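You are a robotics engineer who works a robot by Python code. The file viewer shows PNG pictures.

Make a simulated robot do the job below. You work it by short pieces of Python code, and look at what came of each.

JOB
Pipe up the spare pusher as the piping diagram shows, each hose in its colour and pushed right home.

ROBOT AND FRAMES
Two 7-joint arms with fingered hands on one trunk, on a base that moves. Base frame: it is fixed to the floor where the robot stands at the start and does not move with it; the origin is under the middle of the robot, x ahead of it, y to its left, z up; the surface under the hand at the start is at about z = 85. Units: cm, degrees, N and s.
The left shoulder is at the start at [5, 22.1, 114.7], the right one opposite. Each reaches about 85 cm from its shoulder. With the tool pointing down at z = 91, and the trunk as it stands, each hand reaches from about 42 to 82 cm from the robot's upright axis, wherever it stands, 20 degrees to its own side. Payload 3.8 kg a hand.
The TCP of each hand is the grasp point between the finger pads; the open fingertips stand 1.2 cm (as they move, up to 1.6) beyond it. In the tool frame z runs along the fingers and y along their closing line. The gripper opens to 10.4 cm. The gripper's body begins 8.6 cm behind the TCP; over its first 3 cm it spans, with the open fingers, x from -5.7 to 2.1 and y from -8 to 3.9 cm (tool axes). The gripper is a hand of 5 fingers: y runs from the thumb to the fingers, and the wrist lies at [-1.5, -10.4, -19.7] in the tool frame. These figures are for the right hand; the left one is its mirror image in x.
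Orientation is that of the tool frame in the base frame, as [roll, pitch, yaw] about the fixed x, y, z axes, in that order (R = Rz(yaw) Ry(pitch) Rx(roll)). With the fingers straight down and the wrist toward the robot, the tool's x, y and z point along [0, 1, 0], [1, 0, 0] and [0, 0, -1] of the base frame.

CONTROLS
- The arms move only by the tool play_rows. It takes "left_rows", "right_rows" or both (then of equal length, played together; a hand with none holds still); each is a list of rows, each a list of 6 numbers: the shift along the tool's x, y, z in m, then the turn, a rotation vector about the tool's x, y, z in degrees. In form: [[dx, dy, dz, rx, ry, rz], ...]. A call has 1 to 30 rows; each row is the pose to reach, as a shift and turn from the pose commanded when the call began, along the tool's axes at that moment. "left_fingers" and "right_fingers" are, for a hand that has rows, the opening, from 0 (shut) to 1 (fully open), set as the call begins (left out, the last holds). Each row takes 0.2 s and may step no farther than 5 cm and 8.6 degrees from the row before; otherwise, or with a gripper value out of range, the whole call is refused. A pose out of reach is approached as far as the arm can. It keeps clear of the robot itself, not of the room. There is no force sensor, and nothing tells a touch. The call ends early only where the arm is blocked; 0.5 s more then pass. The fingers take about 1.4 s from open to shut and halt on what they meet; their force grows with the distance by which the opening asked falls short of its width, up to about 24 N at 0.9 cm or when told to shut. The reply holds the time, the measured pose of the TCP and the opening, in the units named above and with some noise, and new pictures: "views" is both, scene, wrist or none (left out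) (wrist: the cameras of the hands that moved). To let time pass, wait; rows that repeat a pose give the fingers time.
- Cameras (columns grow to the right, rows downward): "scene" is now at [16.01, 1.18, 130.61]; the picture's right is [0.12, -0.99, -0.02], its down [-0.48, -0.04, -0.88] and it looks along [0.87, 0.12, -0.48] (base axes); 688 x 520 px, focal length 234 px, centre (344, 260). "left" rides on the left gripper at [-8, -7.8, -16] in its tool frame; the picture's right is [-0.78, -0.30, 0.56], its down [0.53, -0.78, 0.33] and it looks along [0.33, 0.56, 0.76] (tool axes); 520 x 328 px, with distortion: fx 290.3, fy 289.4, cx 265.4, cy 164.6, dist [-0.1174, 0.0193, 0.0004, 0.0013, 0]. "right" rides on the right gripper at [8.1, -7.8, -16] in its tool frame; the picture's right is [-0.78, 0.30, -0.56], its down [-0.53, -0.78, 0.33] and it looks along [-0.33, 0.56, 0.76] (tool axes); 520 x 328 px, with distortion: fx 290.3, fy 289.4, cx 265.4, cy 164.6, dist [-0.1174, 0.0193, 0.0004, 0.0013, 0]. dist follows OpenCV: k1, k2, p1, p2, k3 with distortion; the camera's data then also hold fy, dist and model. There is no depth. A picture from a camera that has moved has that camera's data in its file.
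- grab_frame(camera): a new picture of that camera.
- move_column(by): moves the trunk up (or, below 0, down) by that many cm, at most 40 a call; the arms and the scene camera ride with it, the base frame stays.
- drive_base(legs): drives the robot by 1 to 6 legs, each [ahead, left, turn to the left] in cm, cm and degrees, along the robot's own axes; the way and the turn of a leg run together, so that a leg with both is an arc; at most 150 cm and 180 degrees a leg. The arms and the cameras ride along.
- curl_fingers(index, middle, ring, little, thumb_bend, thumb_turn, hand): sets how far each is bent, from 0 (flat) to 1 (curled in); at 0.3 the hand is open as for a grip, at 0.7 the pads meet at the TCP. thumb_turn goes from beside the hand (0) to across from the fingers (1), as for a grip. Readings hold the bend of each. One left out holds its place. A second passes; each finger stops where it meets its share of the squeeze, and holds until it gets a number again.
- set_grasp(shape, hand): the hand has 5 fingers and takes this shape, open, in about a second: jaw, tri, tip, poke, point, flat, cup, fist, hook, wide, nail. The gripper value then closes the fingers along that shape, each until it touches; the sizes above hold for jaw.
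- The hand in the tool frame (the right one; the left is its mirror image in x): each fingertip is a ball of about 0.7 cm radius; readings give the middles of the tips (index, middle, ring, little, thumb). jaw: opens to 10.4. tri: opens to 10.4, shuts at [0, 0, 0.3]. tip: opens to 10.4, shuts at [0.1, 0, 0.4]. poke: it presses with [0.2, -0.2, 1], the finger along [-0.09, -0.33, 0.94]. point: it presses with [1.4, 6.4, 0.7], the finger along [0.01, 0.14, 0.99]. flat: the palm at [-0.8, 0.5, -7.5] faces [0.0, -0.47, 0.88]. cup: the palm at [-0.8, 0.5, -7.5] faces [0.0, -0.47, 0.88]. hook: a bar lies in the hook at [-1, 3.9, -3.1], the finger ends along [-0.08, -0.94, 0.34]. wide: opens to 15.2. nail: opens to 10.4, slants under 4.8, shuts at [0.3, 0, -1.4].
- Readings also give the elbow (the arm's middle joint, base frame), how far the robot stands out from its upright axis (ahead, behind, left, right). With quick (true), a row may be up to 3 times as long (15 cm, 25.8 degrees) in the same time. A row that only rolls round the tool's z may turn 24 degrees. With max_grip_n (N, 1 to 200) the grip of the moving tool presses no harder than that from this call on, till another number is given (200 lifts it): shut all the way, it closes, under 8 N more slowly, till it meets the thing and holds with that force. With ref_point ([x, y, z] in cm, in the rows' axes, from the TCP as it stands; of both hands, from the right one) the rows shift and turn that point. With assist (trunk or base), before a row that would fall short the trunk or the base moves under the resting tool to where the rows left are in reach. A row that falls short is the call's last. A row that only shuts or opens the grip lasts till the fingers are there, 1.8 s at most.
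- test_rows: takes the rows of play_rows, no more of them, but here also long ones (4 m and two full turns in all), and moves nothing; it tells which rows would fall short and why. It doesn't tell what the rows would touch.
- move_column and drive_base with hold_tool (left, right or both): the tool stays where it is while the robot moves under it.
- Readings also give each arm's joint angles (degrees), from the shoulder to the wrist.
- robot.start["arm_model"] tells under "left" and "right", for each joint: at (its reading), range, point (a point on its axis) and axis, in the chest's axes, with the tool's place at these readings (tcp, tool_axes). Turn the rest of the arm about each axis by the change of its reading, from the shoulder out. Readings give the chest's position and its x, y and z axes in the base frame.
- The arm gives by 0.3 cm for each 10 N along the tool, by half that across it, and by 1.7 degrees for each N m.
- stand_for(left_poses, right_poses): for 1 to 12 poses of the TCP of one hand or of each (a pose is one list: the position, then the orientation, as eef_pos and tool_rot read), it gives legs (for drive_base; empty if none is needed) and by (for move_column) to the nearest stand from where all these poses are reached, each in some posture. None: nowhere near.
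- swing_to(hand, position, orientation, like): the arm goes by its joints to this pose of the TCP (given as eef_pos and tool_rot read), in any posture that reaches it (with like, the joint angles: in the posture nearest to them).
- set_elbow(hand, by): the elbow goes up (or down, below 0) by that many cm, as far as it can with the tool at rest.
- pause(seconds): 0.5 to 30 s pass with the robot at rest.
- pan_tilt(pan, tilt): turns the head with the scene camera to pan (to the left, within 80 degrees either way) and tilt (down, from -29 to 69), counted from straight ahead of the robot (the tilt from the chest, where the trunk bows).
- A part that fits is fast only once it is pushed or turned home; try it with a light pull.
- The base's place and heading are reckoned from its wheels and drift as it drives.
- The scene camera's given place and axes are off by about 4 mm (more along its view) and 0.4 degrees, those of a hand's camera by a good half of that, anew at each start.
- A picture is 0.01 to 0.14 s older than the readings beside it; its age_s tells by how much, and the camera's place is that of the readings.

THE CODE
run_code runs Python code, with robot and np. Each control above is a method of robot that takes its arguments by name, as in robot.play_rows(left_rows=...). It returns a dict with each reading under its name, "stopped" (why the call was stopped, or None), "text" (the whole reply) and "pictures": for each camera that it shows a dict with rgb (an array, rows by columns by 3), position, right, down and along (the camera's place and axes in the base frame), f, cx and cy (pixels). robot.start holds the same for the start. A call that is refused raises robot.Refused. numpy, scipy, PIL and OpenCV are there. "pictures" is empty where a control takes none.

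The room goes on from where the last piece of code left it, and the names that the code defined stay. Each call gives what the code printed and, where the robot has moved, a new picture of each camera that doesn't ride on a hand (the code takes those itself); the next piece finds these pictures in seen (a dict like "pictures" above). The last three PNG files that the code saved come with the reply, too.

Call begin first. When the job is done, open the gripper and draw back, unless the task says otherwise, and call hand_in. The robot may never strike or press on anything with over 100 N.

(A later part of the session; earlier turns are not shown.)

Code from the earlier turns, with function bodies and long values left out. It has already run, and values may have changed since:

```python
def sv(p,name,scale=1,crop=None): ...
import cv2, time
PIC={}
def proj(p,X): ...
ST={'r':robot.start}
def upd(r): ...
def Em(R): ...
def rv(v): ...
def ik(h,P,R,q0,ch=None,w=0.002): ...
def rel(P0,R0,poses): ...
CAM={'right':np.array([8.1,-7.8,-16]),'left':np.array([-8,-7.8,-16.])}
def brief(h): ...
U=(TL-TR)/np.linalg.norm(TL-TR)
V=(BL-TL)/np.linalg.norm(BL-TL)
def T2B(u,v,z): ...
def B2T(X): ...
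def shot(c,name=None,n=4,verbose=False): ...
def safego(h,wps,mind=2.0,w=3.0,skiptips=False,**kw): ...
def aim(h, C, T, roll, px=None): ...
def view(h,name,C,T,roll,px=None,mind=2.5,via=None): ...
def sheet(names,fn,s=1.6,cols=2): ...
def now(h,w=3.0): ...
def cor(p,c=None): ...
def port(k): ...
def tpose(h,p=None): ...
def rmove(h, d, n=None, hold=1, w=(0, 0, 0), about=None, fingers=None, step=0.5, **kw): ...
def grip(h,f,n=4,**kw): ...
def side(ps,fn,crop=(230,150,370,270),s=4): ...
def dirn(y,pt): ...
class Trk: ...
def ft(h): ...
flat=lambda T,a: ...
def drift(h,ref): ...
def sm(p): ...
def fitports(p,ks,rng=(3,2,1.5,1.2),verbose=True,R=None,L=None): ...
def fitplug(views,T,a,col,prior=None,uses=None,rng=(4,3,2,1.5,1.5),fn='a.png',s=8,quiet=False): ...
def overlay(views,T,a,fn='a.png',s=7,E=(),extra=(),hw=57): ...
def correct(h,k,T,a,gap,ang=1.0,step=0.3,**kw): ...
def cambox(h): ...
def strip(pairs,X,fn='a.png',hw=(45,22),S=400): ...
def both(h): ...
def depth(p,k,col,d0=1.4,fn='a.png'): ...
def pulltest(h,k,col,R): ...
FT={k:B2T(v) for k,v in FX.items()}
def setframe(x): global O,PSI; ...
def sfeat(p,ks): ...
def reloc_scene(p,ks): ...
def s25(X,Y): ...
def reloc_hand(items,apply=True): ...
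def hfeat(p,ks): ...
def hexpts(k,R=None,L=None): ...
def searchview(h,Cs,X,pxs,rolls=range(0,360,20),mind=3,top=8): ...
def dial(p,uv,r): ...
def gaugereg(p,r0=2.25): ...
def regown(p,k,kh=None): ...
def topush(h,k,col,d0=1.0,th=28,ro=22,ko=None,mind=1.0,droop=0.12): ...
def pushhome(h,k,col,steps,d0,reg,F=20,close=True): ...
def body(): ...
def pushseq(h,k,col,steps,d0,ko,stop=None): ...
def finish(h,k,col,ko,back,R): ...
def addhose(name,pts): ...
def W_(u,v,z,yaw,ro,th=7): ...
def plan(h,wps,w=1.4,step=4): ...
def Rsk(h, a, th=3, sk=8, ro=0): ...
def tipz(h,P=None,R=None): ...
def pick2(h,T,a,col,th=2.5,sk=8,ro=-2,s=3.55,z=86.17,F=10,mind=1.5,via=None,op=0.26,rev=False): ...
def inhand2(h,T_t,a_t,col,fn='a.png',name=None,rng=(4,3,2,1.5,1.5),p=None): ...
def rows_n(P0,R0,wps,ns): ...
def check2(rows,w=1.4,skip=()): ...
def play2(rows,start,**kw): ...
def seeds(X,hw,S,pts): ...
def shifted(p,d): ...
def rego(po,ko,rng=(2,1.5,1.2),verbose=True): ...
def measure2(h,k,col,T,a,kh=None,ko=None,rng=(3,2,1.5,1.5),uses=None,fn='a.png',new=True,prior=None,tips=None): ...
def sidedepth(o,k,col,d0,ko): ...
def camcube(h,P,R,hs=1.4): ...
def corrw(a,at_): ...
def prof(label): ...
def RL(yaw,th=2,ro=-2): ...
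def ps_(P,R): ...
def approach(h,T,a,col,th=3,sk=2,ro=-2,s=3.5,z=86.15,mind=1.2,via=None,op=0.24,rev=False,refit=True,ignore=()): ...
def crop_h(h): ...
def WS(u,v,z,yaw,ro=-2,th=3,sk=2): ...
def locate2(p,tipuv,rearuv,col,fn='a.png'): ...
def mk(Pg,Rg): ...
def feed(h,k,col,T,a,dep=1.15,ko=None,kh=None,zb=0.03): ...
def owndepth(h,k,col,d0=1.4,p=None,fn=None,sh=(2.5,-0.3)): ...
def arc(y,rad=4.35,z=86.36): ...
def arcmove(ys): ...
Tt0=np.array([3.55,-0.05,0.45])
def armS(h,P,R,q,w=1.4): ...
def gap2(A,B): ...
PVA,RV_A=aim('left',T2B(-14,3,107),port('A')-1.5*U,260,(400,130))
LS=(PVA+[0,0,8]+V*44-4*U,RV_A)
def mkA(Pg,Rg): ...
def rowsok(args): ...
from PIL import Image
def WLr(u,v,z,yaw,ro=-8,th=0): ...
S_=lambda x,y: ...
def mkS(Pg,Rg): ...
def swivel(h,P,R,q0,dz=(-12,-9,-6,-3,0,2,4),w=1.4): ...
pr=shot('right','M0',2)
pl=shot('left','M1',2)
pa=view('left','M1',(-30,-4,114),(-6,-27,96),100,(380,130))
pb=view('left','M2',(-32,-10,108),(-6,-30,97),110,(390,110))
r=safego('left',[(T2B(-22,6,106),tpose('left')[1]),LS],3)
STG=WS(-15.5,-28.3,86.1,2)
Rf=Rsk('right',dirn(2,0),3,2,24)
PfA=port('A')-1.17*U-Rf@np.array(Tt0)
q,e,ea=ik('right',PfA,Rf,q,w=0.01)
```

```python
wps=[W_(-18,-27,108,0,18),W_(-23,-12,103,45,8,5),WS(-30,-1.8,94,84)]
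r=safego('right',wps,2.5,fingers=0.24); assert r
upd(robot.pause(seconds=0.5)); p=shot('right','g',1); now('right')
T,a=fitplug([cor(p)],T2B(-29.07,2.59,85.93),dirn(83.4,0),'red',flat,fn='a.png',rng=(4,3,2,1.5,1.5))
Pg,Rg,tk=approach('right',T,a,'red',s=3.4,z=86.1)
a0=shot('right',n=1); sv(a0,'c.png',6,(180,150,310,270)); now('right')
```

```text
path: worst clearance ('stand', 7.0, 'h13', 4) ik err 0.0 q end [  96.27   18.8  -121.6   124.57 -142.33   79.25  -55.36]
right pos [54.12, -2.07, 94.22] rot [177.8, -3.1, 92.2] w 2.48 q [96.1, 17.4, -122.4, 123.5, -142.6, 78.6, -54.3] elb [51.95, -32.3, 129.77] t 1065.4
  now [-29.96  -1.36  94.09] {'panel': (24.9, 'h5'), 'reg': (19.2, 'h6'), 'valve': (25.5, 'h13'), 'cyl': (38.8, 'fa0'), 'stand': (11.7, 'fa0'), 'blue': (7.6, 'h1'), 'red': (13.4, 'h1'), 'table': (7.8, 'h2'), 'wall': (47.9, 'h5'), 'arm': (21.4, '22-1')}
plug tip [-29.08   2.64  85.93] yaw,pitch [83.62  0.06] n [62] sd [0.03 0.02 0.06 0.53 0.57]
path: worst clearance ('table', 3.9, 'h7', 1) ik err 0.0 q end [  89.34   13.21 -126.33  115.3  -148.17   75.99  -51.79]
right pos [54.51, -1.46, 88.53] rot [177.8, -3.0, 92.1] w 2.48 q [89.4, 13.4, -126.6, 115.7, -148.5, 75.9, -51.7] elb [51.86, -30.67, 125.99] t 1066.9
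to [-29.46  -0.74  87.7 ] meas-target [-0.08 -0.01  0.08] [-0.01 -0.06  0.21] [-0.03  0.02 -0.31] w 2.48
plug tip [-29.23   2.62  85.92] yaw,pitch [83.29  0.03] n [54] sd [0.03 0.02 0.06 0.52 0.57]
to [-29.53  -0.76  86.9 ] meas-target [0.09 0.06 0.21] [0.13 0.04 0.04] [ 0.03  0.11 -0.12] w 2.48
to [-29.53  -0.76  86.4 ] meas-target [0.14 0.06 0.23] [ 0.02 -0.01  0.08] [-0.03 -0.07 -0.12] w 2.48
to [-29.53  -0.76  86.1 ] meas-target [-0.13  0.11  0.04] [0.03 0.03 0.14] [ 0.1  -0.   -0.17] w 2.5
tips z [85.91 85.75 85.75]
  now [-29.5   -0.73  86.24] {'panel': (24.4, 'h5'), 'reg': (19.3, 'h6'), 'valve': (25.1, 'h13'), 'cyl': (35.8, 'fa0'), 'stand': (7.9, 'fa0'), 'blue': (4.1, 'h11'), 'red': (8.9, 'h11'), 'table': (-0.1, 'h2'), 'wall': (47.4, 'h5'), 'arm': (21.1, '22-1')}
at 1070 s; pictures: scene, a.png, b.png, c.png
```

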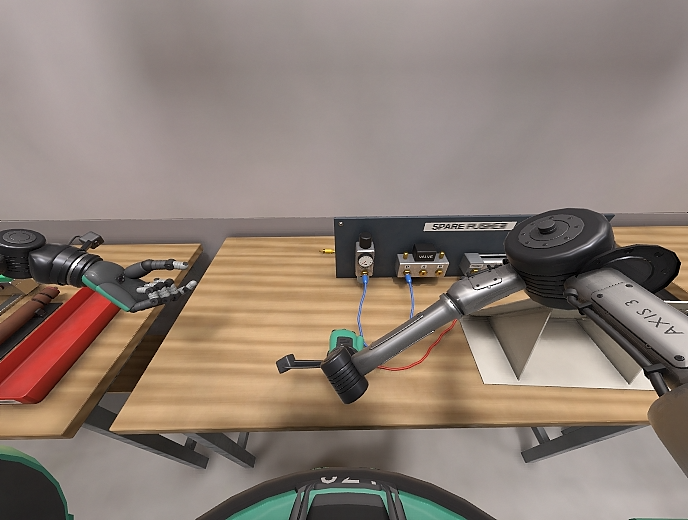

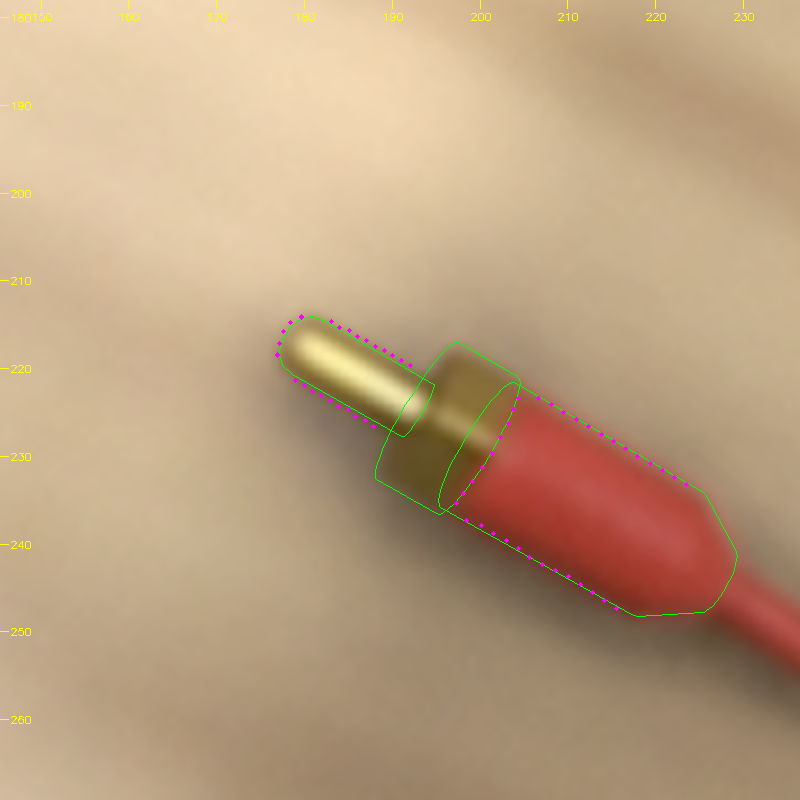

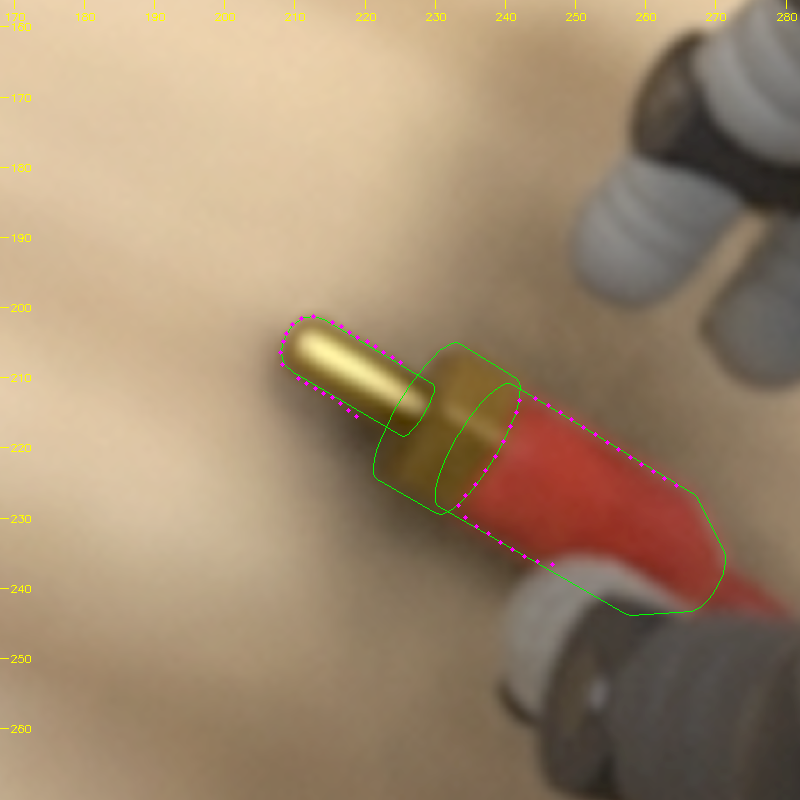

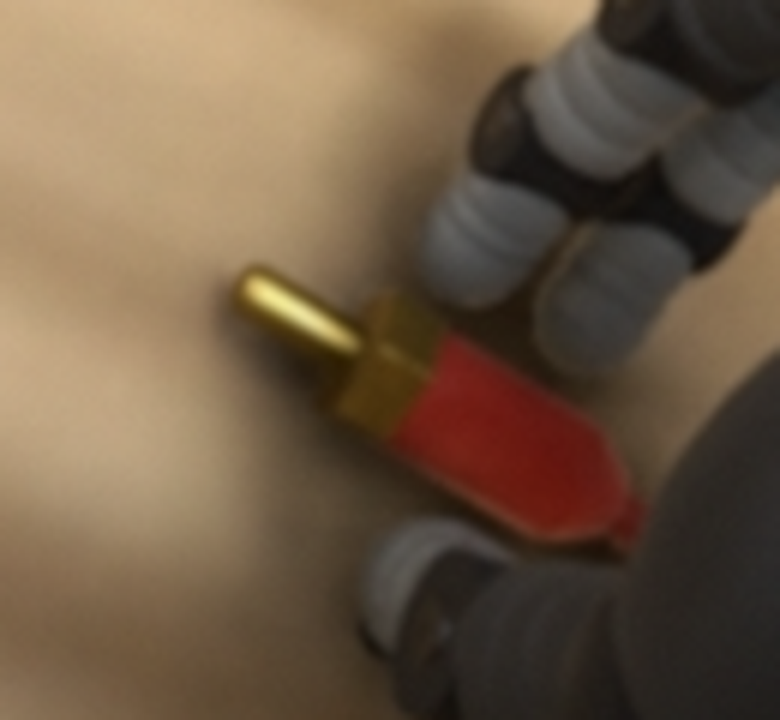

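```python
def shiftpx(p0,p1,box):
    g=lambda p:cv2.GaussianBlur(np.asarray(p['rgb']).astype(np.float32).mean(2),(0,0),0.7)
    x0,y0,x1,y1=box; A=g(p0)[y0:y1,x0:x1]; W=np.array([[1,0,x0],[0,1,y0]],np.float32)
    try: _,W=cv2.findTransformECC(A,g(p1),W,cv2.MOTION_TRANSLATION,(3,60,1e-5),None,1)
    except Exception as e: return np.array([np.nan]*2)
    return (W[:,2]-[x0,y0]).round(2)
BP=(212,188,246,222); BI=(248,178,272,203); BM=(268,190,294,214); BT=(238,234,266,262)
seq=[]
for dz in(0.45,0.3,0.15,0,-0.15,-0.3):
    tk.to(Pg+[0,0,dz],Rg,meas=False,hold=2); p=shot('right',n=1); seq.append(p)
    print('   dz',dz,'plug',shiftpx(seq[0],p,BP),'idx',shiftpx(seq[0],p,BI),'mid',shiftpx(seq[0],p,BM),'th',shiftpx(seq[0],p,BT),np.array(ST['r']['right_fingertips'])[[0,1,4]].tolist())
tk.to(Pg,Rg,meas=False)
side([seq[0],seq[3],seq[5]],'a.png',(200,160,300,270),5)
```

```text
to [-29.53  -0.76  86.55] meas-target [ 0.09 -0.01  0.04] [ 0.   -0.04 -0.12] [ 0.04  0.07 -0.21] w 2.5
   dz 0.45 plug [0. 0.] idx [0. 0.] mid [0. 0.] th [0. 0.] [[0.87, 1.92, 0.35], [-0.82, 1.87, 0.42], [0.01, -2.18, 0.31]]
to [-29.53  -0.76  86.4 ] meas-target [-0.02 -0.05 -0.02] [-0.05 -0.06  0.04] [ 0.09  0.01 -0.05] w 2.5
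   dz 0.3 plug [ 0.73 -0.43] idx [-0.02 -0.05] mid [ 0.07 -0.16] th [ 0.11 -0.04] [[0.87, 1.92, 0.35], [-0.82, 1.87, 0.42], [0.01, -2.18, 0.31]]
to [-29.53  -0.76  86.25] meas-target [-0.   -0.03  0.08] [-0.11 -0.02  0.03] [-0.01  0.11 -0.05] w 2.5
   dz 0.15 plug [ 2.29 -1.65] idx [ 0.05 -0.07] mid [ 0.21 -0.52] th [ 0.31 -0.05] [[0.87, 1.92, 0.35], [-0.82, 1.87, 0.42], [0.01, -2.18, 0.31]]
to [-29.53  -0.76  86.1 ] meas-target [-0.05  0.11  0.18] [-0.11  0.    0.16] [ 0.09  0.2  -0.12] w 2.51
   dz 0 plug [ 2.56 -1.71] idx [ 0.1  -0.05] mid [ 0.15 -0.41] th [0.51 0.01] [[0.87, 1.92, 0.35], [-0.82, 1.87, 0.42], [0.01, -2.18, 0.31]]
to [-29.53  -0.76  85.95] meas-target [-0.16 -0.12  0.39] [-0.15 -0.06  0.35] [ 0.14  0.22 -0.06] w 2.33
   dz -0.15 plug [ 1.84 -2.55] idx [ 0.06 -0.04] mid [ 0.11 -0.42] th [-0.27 -1.33] [[0.87, 1.92, 0.35], [-0.82, 1.87, 0.42], [-0.02, -2.0, 0.28]]
to [-29.53  -0.76  85.8 ] meas-target [-0.15 -0.08  0.5 ] [-0.15 -0.02  0.47] [ 0.2   0.31 -0.06] w 2.43
   dz -0.3 plug [ 2.44 -2.13] idx [ 0.12 -0.05] mid [ 0.09 -0.4 ] th [ 0.31 -0.93] [[0.87, 1.92, 0.35], [-0.82, 1.87, 0.42], [-0.02, -2.0, 0.28]]
to [-29.53  -0.76  86.1 ] meas-target [-0.17  0.    0.18] [-0.01 -0.11  0.13] [ 0.19  0.34 -0.09] w 2.51
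at 1075 s; pictures: scene, a.png
```

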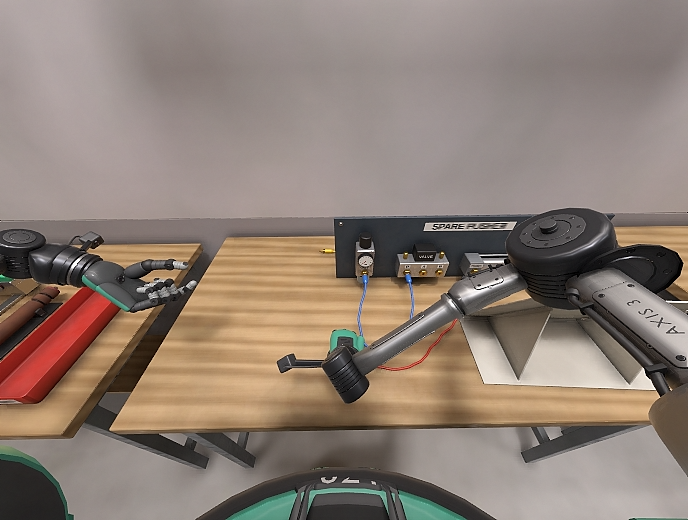

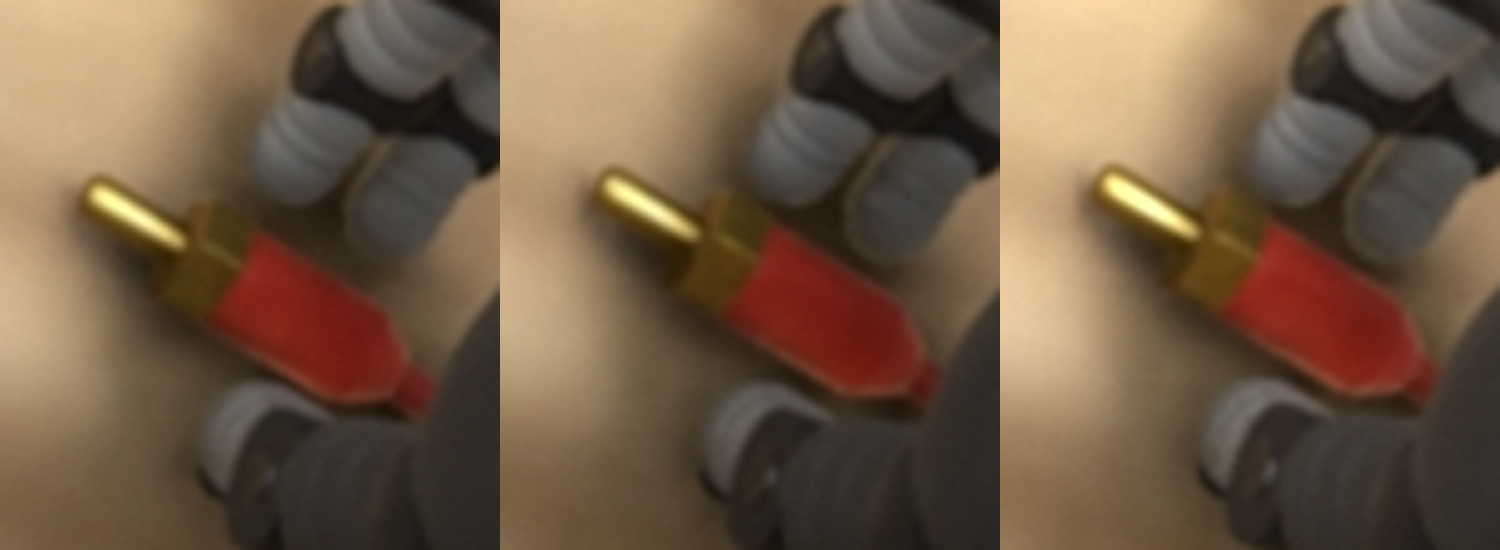

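```python
ag=Rg[:,0]*[1,1,0]; ag/=np.linalg.norm(ag)
Xth=Pg+[0,0,0.05]+Rg@np.array([0,-2.18,0.31])
y_=Rg[:,1]; sgn=1 if (rv(ag*2)@y_)[2]<y_[2] else -1
seq=[]
for dr in(0,1.5,3,4.5,6,7.5):
    R=rv(sgn*ag*dr)@Rg; P=Xth-R@np.array([0,-2.18,0.31])
    tk.to(P,R,meas=False,hold=2); p=shot('right',n=1); seq.append(p)
    print('   dr',dr,'idx',shiftpx(seq[0],p,(252,170,276,192)),'mid',shiftpx(seq[0],p,(274,184,296,206)),'th',shiftpx(seq[0],p,BT),np.array(ST['r']['right_fingertips'])[[0,1,4]].tolist(),tipz('right'))
tk.to(Pg+[0,0,0.3],Rg,meas=False)
side([seq[0],seq[2],seq[5]],'a.png',(200,160,300,270),5)
```

```text
to [-29.53  -0.76  86.15] meas-target [-0.01 -0.12  0.32] [ 0.01 -0.1   0.09] [ 0.05  0.15 -0.12] w 2.45
   dr 0 idx [0. 0.] mid [0. 0.] th [0. 0.] [[0.87, 1.92, 0.35], [-0.82, 1.87, 0.42], [0.03, -2.07, 0.27]] [86.23 86.07 86.13]
to [-29.52  -0.76  86.09] meas-target [ 0.01 -0.05  0.22] [-0.02 -0.09  0.2 ] [ 0.09  0.2  -0.12] w 2.46
   dr 1.5 idx [-0.13 -0.04] mid [-0.13  0.19] th [0.05 0.48] [[0.87, 1.92, 0.35], [-0.82, 1.87, 0.42], [0.03, -2.07, 0.27]] [86.02 85.86 86.03]
to [-29.52  -0.76  86.04] meas-target [0.05 0.   0.14] [0.15 0.02 0.23] [-0.18 -0.01 -0.02] w 2.47
   dr 3 idx [-0.2  -0.02] mid [-0.47  1.04] th [0.65 1.  ] [[0.87, 1.92, 0.35], [-0.81, 1.74, 0.3], [0.03, -2.07, 0.27]] [85.84 85.81 85.94]
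to [-29.51  -0.76  85.98] meas-target [ 0.17 -0.03  0.31] [0.15 0.07 0.34] [-0.12 -0.36  0.15] w 2.46
   dr 4.5 idx [-0.06 -0.  ] mid [0.09 0.92] th [-0.26  0.43] [[0.87, 1.92, 0.35], [-0.9, 1.92, 0.31], [0.03, -2.07, 0.27]] [85.92 85.87 86.1 ]
to [-29.51  -0.76  85.92] meas-target [ 0.11 -0.04  0.51] [ 0.1  -0.15  0.39] [-0.3  -0.25  0.06] w 2.54
   dr 6 idx [ 0.22 -0.64] mid [0.48 0.55] th [-0.29  0.45] [[0.87, 1.92, 0.35], [-0.9, 1.92, 0.31], [0.03, -2.07, 0.27]] [86.   85.96 86.29]
to [-29.5   -0.76  85.86] meas-target [0.05 0.04 0.5 ] [ 0.18 -0.08  0.45] [-0.13 -0.39 -0.01] w 2.51
   dr 7.5 idx [ 0.31 -0.44] mid [0.11 0.77] th [-0.32  0.49] [[0.87, 1.92, 0.35], [-0.9, 1.92, 0.31], [0.03, -2.07, 0.27]] [85.89 85.84 86.27]
to [-29.53  -0.76  86.4 ] meas-target [-0.02  0.12  0.13] [0.1  0.05 0.07] [-0.21  0.18  0.  ] w 2.62
at 1081 s; pictures: scene, a.png
```

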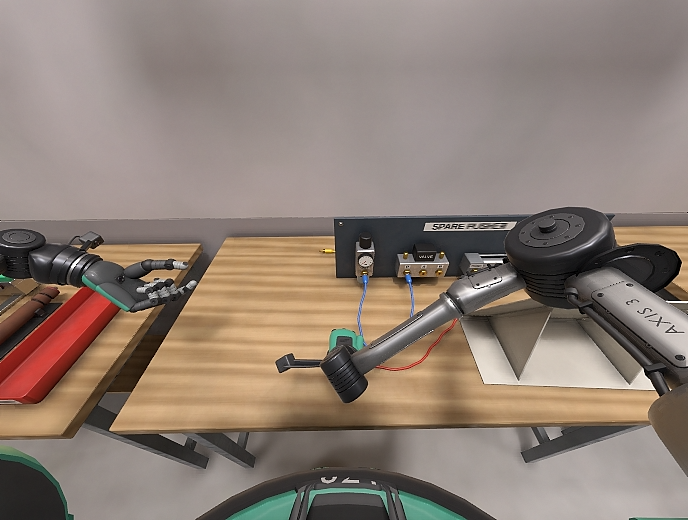

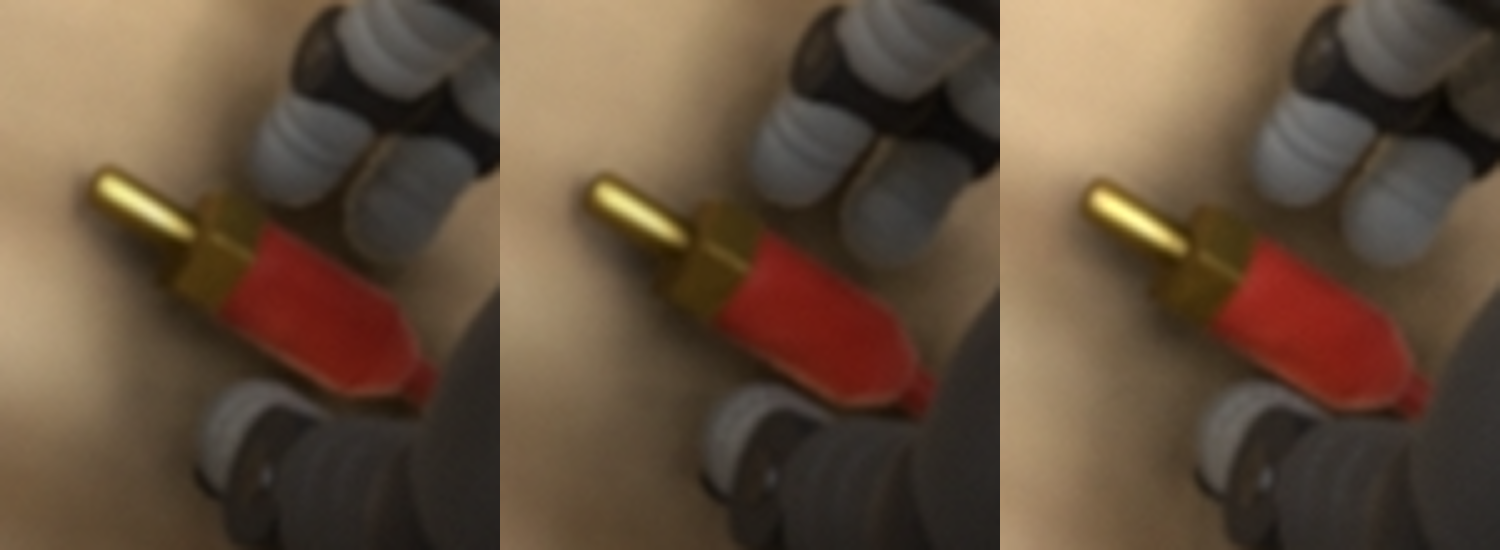

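```python
Rg=Rsk('right',dirn(83.4,0),2,2,1.5); Pg[2]=86.2
tk.to(Pg,Rg,meas=False)
grip('right',0,7,max_grip_n=6); print(tipz('right',Pg,Rg)); a0=shot('right',n=1)
tk.to(Pg-[0,0,0.15],Rg,meas=False,hold=3); print(ft('right'),ST['r']['right_fingertips'][1],tipz('right',Pg,Rg))
grip('right',0,5,max_grip_n=13); print(tipz('right',Pg,Rg)); a1=shot('right',n=1)
side([a0,a1],'a.png',(200,160,300,270),7)
```

```text
to [-29.53  -0.76  86.2 ] meas-target [0.06 0.03 0.1 ] [0.1  0.07 0.05] [-0.06 -0.12 -0.1 ] w 2.58
grip 1.18 [0.65, 0.66, 1.0, 1.0, 0.65, 1.0] [[0.89, 1.33, 0.37], [-0.95, 1.23, 0.42], [0.03, -1.4, 0.38]]
[85.83 85.72 85.86]
to [-29.53  -0.76  86.05] meas-target [0.09 0.05 0.24] [-0.16  0.08  0.17] [-0.01 -0.33 -0.01] w 1.18
[[0.89, 1.33, 0.37], [0.03, -1.4, 0.38]] [-0.95, 1.23, 0.42] [85.83 85.72 85.86]
grip 1.05 [0.66, 0.67, 1.0, 1.0, 0.66, 1.0] [[0.79, 1.18, 0.43], [-0.75, 1.14, 0.29], [-0.06, -1.32, 0.25]]
[85.77 85.86 85.98]
at 1086 s; pictures: scene, a.png
```

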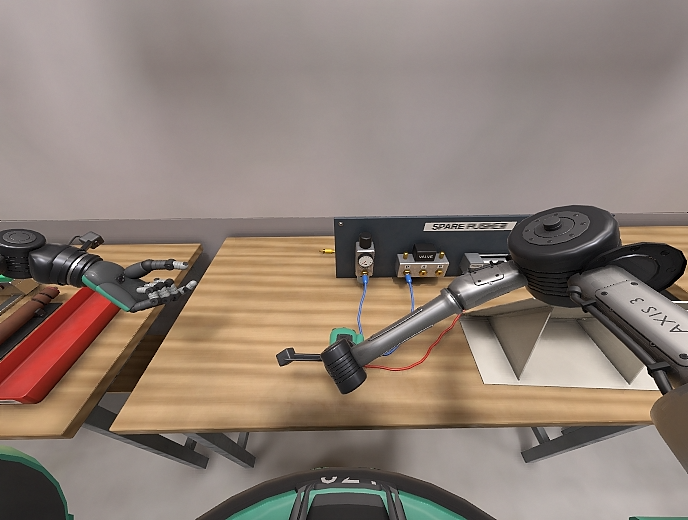

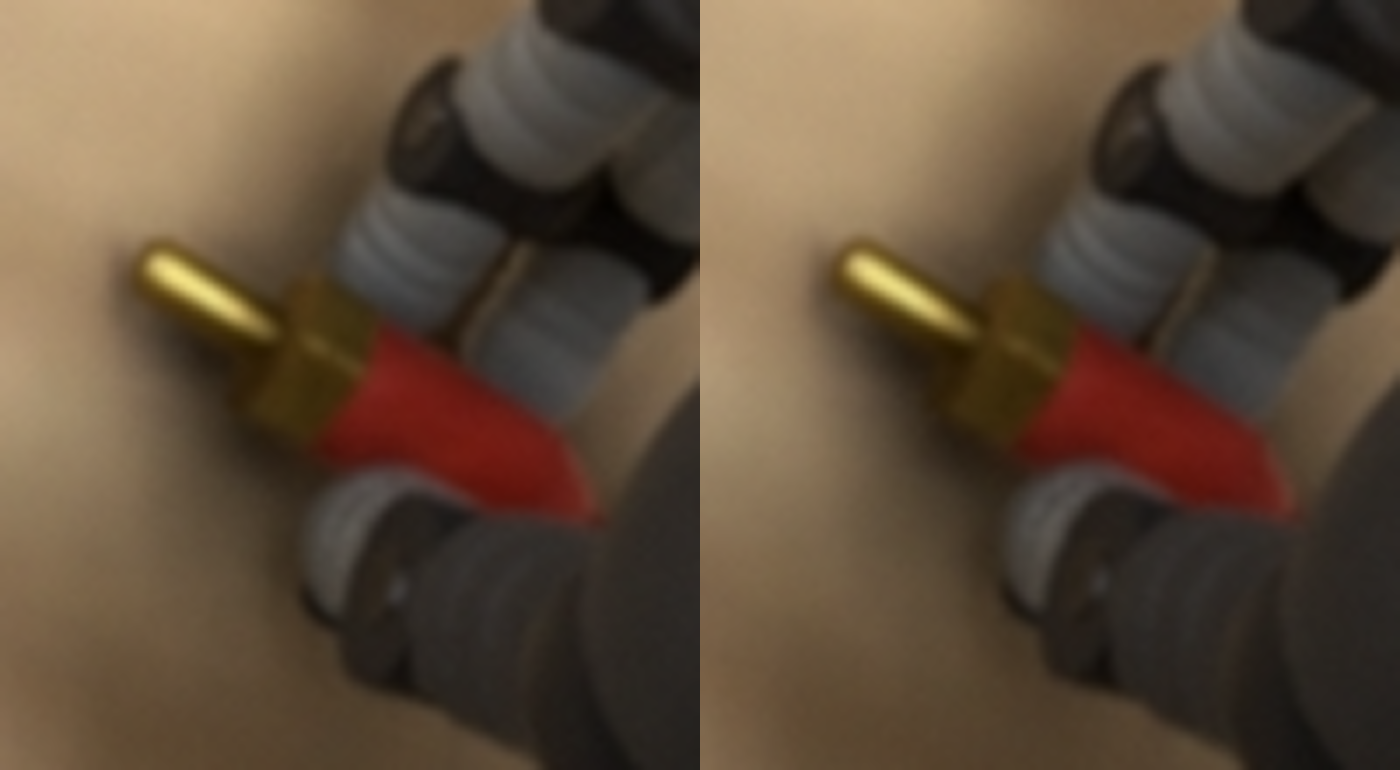

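```python
def inh(p,Tt,at,col='red',fn=None):
    P,R=tpose('right',p); pc=cor(p)
    prior=lambda T,a:np.r_[((R.T@(T-P))[1]-Tt[1])/0.5,((R.T@(T-P))[2]-Tt[2])/0.02,((R.T@a)[2]-at[2])/0.01]
    T,a=fitplug([pc],P+R@Tt,R@at,col,prior,rng=(3,2,1.5,1.2),fn=fn,quiet=True)
    return np.r_[proj(pc,T),proj(pc,T-2.2*a),proj(pc,T-4.3*a)].round(2),R.T@(T-P),R.T@a
P,R=tpose('right',a1); T,a=fitplug([cor(a1)],P+R@np.array([3.4,0,0.45]),dirn(83.4,0),'red',flat,fn='b.png',rng=(3,2,1.5,1.2))
Tt,at=R.T@(T-P),R.T@a; print(Tt,at)
u0=inh(a1,Tt,at)[0]; print(u0)
tk.to(Pg+[0,0,0.7],Rg,meas=False); seq=[]
for i in range(5):
    p=shot('right',n=1); seq.append(p); print(ST['r']['time'],inh(p,Tt,at)[0]-u0,ST['r']['right_gripper_width'],np.array(ST['r']['right_fingertips'])[[0,1,4]].tolist())
    if i<4: upd(robot.pause(seconds=2))
tk.to(Pg-[0,0,0.1],Rg,meas=False,hold=4); p=shot('right',n=1); print(ST['r']['time'],inh(p,Tt,at)[0]-u0)
side([a1,seq[0],seq[-1],p],'a.png',(205,170,295,260),4.5)
```

```text
plug tip [-29.31   2.53  85.95] yaw,pitch [83.54 -0.  ] n [47] sd [0.03 0.02 0.06 0.44 0.57]
[3.32 0.1  0.48] [1.   0.03 0.03]
[219.21 196.19 246.74 213.16 271.41 228.21]
to [-29.53  -0.76  86.9 ] meas-target [ 0.06 -0.02  0.13] [ 0.04 -0.07  0.07] [-0.07 -0.12 -0.03] w 1.03
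1087.2 [ 0.47 -0.35  0.23  0.03  0.07  0.41] 1.03 [[0.79, 1.18, 0.43], [-0.75, 1.14, 0.29], [-0.06, -1.32, 0.25]]
1089.2 [ 0.62 -0.44  0.32  0.04  0.11  0.51] 1.03 [[0.79, 1.18, 0.43], [-0.75, 1.14, 0.29], [-0.06, -1.32, 0.25]]
1091.2 [ 0.52 -0.62  0.15  0.03 -0.11  0.66] 1.05 [[0.79, 1.18, 0.43], [-0.79, 1.16, 0.33], [-0.06, -1.32, 0.25]]
1093.2 [ 0.26 -0.25 -0.04  0.31 -0.25  0.86] 0.91 [[0.79, 1.18, 0.43], [-0.79, 1.16, 0.33], [-0.06, -1.32, 0.25]]
1095.2 [ 0.28 -0.28 -0.02  0.29 -0.24  0.85] 0.91 [[0.79, 1.18, 0.43], [-0.79, 1.16, 0.33], [-0.06, -1.32, 0.25]]
to [-29.53  -0.76  86.1 ] meas-target [-0.06 -0.    0.2 ] [-0.03  0.02 -0.01] [-0.13 -0.12 -0.03] w 0.96
1096.5 [0.48 0.95 0.52 0.75 0.53 0.56]
at 1097 s; pictures: scene, b.png, a.png
```

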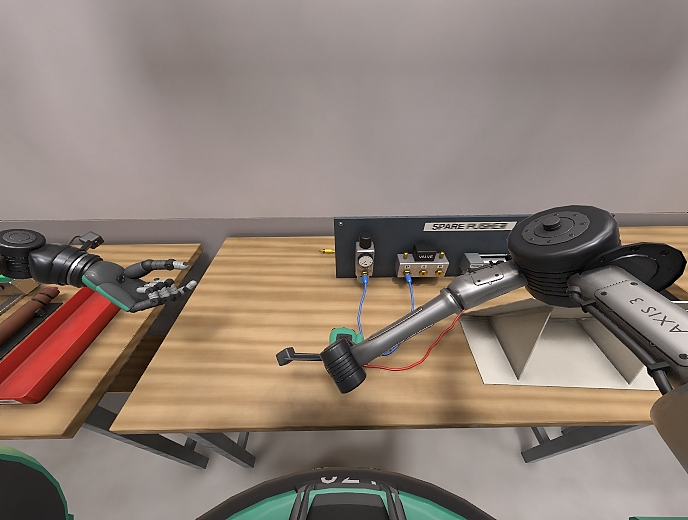

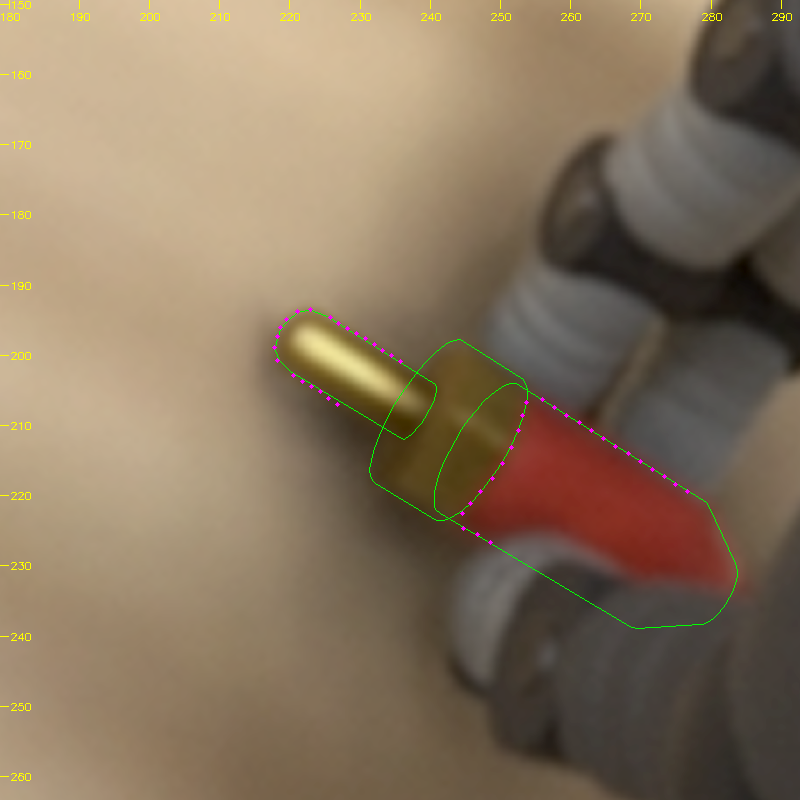

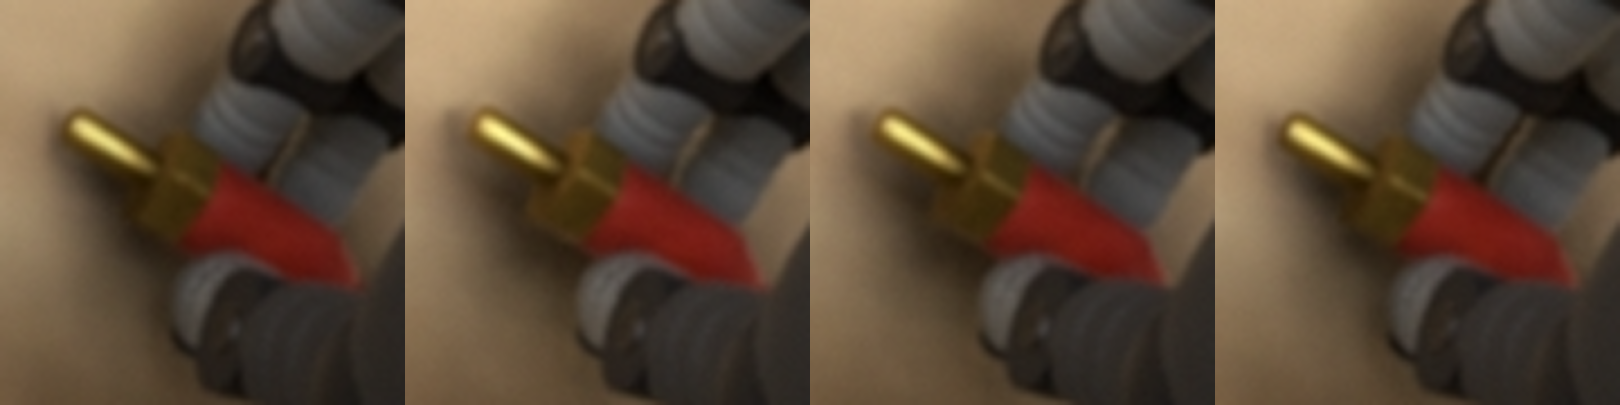

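```python
def W2(u,v,z,yaw,ro=1.5): return WS(u,v,z,yaw,ro,2,2)
STG=W2(-15.5,-28.3,86.2,2)
P0,R0=tk.est(); P0=Pg-[0,0,0.1]; R0=Rg
wR=[(Pg+[0,0,1.6],Rg),W2(-26,-9,92.0,52),W2(-20,-20,95.0,20),W2(-16,-28.3,91.0,2),(STG[0]+[0,0,0.6],STG[1]),STG]
rows={'right':rows_n(P0,R0,wR,[1,4,4,3,2,1])}
args={'right_rows':rel(P0,R0,rows['right'])}; assert rowsok(args)
r=upd(robot.play_rows(**args)); p=shot('right','gh',1); brief('right'); now('right',1.4)
print(inh(p,Tt,at,fn='b.png')[0]-u0,np.array(ST['r']['right_fingertips'])[[0,1,4]].tolist(),tipz('right'))
sv(p,'a.png',2)
pl=shot('left',n=1); sv(pl,'c.png',2)
```

```text
right_rows 15 3.35 8.0
right pos [71.38, -27.27, 86.27] rot [-178.6, -1.8, 10.1] w 0.95 q [82.7, 31.6, -116.1, 80.0, -118.0, 85.2, -35.4] elb [49.66, -39.18, 123.42] t 1099.8
  now [-15.54 -28.34  86.27] {'panel': (5.0, 'h22'), 'reg': (5.9, 'h22'), 'valve': (2.4, 'h22'), 'cyl': (11.9, 'h5'), 'stand': (3.0, 'h12'), 'blue': (0.8, 'h8'), 'red': (1.9, 'h4'), 'table': (-0.1, 'h1'), 'wall': (28.0, 'h22'), 'arm': (40.5, '21-1')}
[ 0.78 -1.33  0.15 -0.2  -0.29  0.91] [[0.79, 1.18, 0.43], [-0.93, 1.16, 0.4], [-0.06, -1.32, 0.25]] [85.88 85.86 86.1 ]
at 1100 s; pictures: scene, b.png, a.png, c.png
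```

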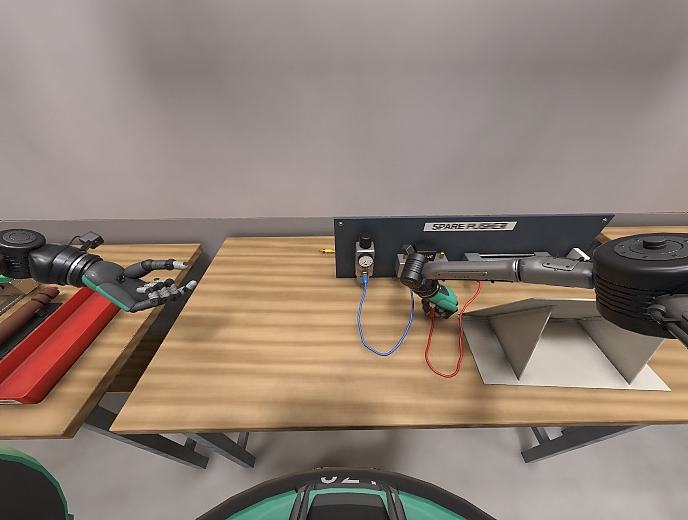

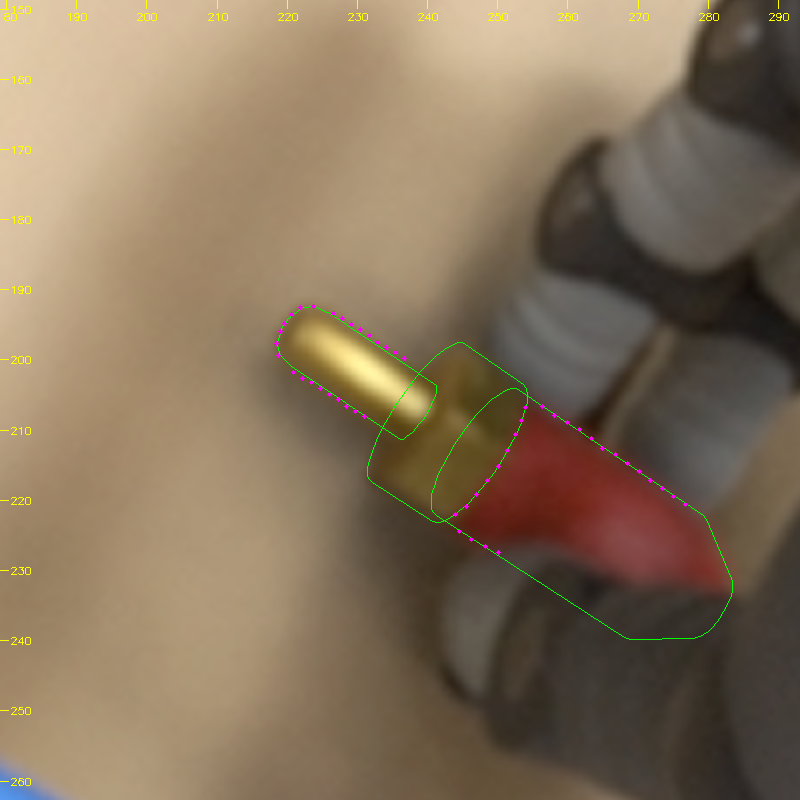

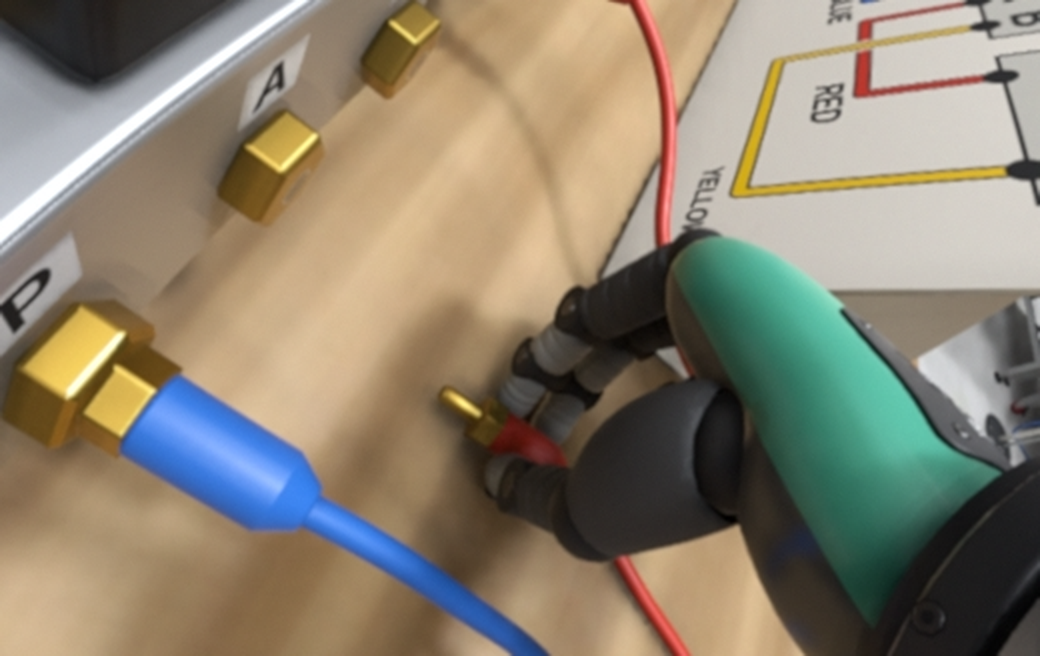

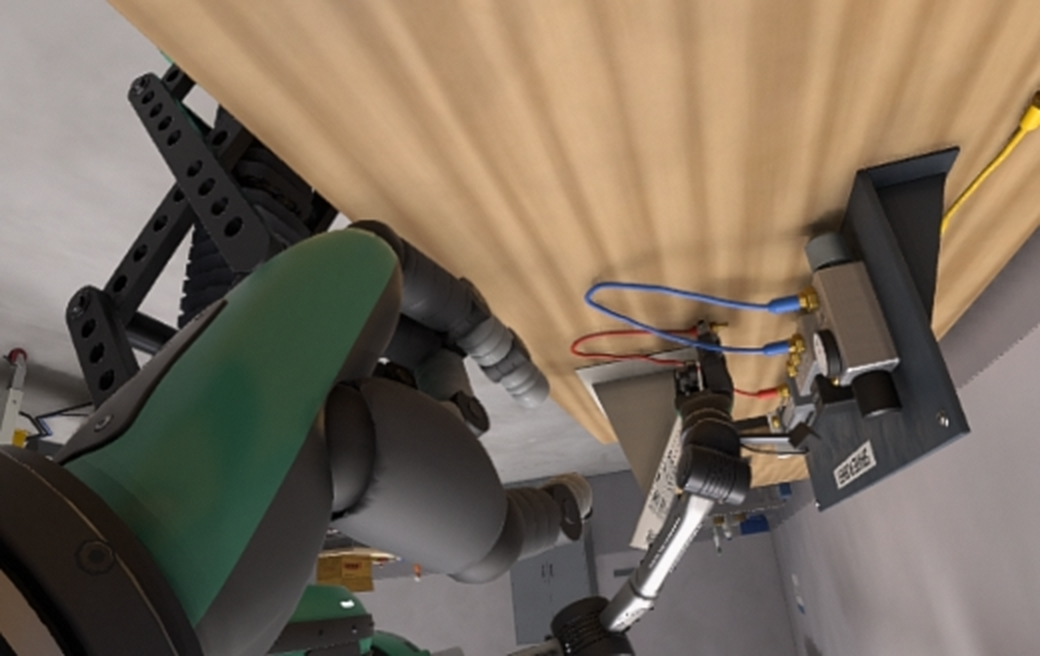

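```python
PVA,RV_A=aim('left',T2B(-14,3,107),port('A')-1.5*U,260,(400,130))
SB=(PVA+[0,0,4]+V*11,RV_A)
r=safego('left',[SB],2.5); assert r
upd(robot.pause(seconds=0.5)); now('left'); pl=shot('left','sb',2)
q=fitports(cor(pl),['A','B'],rng=(4,3,2,1.5,1.2)); sv(pl,'c.png',6,(310,70,450,190))
tk=Trk('right'); Ps,Rs=STG
rmove('right',[0,0,0.7],hold=1); seq=[]
for i in range(4):
    p=shot('right',n=1); seq.append(p); print(ST['r']['time'],inh(p,Tt,at)[0]-u0,ST['r']['right_gripper_width'])
    if i<3: upd(robot.pause(seconds=2))
rmove('right',[0,0,-0.8],hold=4); p=shot('right',n=1); print(ST['r']['time'],inh(p,Tt,at)[0]-u0)
side([PIC['gh'],seq[0],seq[-1],p],'a.png',(205,170,295,260),4.5); now('right',1.4)
```

```text
path: worst clearance ('arm', 7.2, '1-21', 11) ik err 0.01 q end [ 40.81  44.07 -49.91 105.85  96.54 -54.94 150.13]
left pos [65.03, -3.67, 106.26] rot [-87.2, -15.4, -159.4] w 2.8 q [39.6, 43.6, -48.3, 106.3, 95.5, -55.9, 150.6] elb [32.85, 35.19, 111.95] t 1103.0
  now [-19.31  -4.2  106.23] {'panel': (17.3, 'h22'), 'reg': (12.8, 'h0'), 'valve': (21.2, 'h0'), 'cyl': (39.0, 'h0'), 'stand': (30.3, 'h1'), 'blue': (12.6, 'h3'), 'red': (21.7, 'h4'), 'table': (15.5, 'h5'), 'wall': (33.6, 'h22'), 'arm': (7.3, '1-21')}
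port offset px [-1.36  0.18] grow 0.03 n 46 mad 0.14
rmove right asked [0.  0.  0.7] got [-0.03 -0.07  0.55] rot [ 0.11 -0.04 -0.18] at [-15.49 -28.31  86.84] w 1.07
1104.7 [ 1.26 -1.19  0.58 -0.08  0.09  0.99] 1.07
1107.2 [ 1.64 -1.68  0.71 -0.15  0.03  1.32] 1.07
1109.7 [ 1.86 -2.3   0.68 -0.32 -0.18  1.6 ] 1.07
1111.7 [ 1.83 -2.29  0.66 -0.31 -0.17  1.62] 1.07
rmove right asked [ 0.   0.  -0.8] got [-0.03 -0.1  -0.68] rot [-0.03 -0.05  0.01] at [-15.53 -28.4   86.15] w 1.09
1113.0 [ 0.63 -1.67 -0.02 -0.44 -0.47  0.76]
  now [-15.45 -28.59  86.18] {'panel': (4.9, 'h22'), 'reg': (6.1, 'h22'), 'valve': (2.3, 'h22'), 'cyl': (11.6, 'h5'), 'stand': (2.8, 'h12'), 'blue': (1.0, 'h8'), 'red': (1.8, 'h4'), 'table': (-0.2, 'h1'), 'wall': (27.9, 'h22'), 'arm': (7.6, '21-1')}
at 1113 s; pictures: scene, c.png, a.png
```

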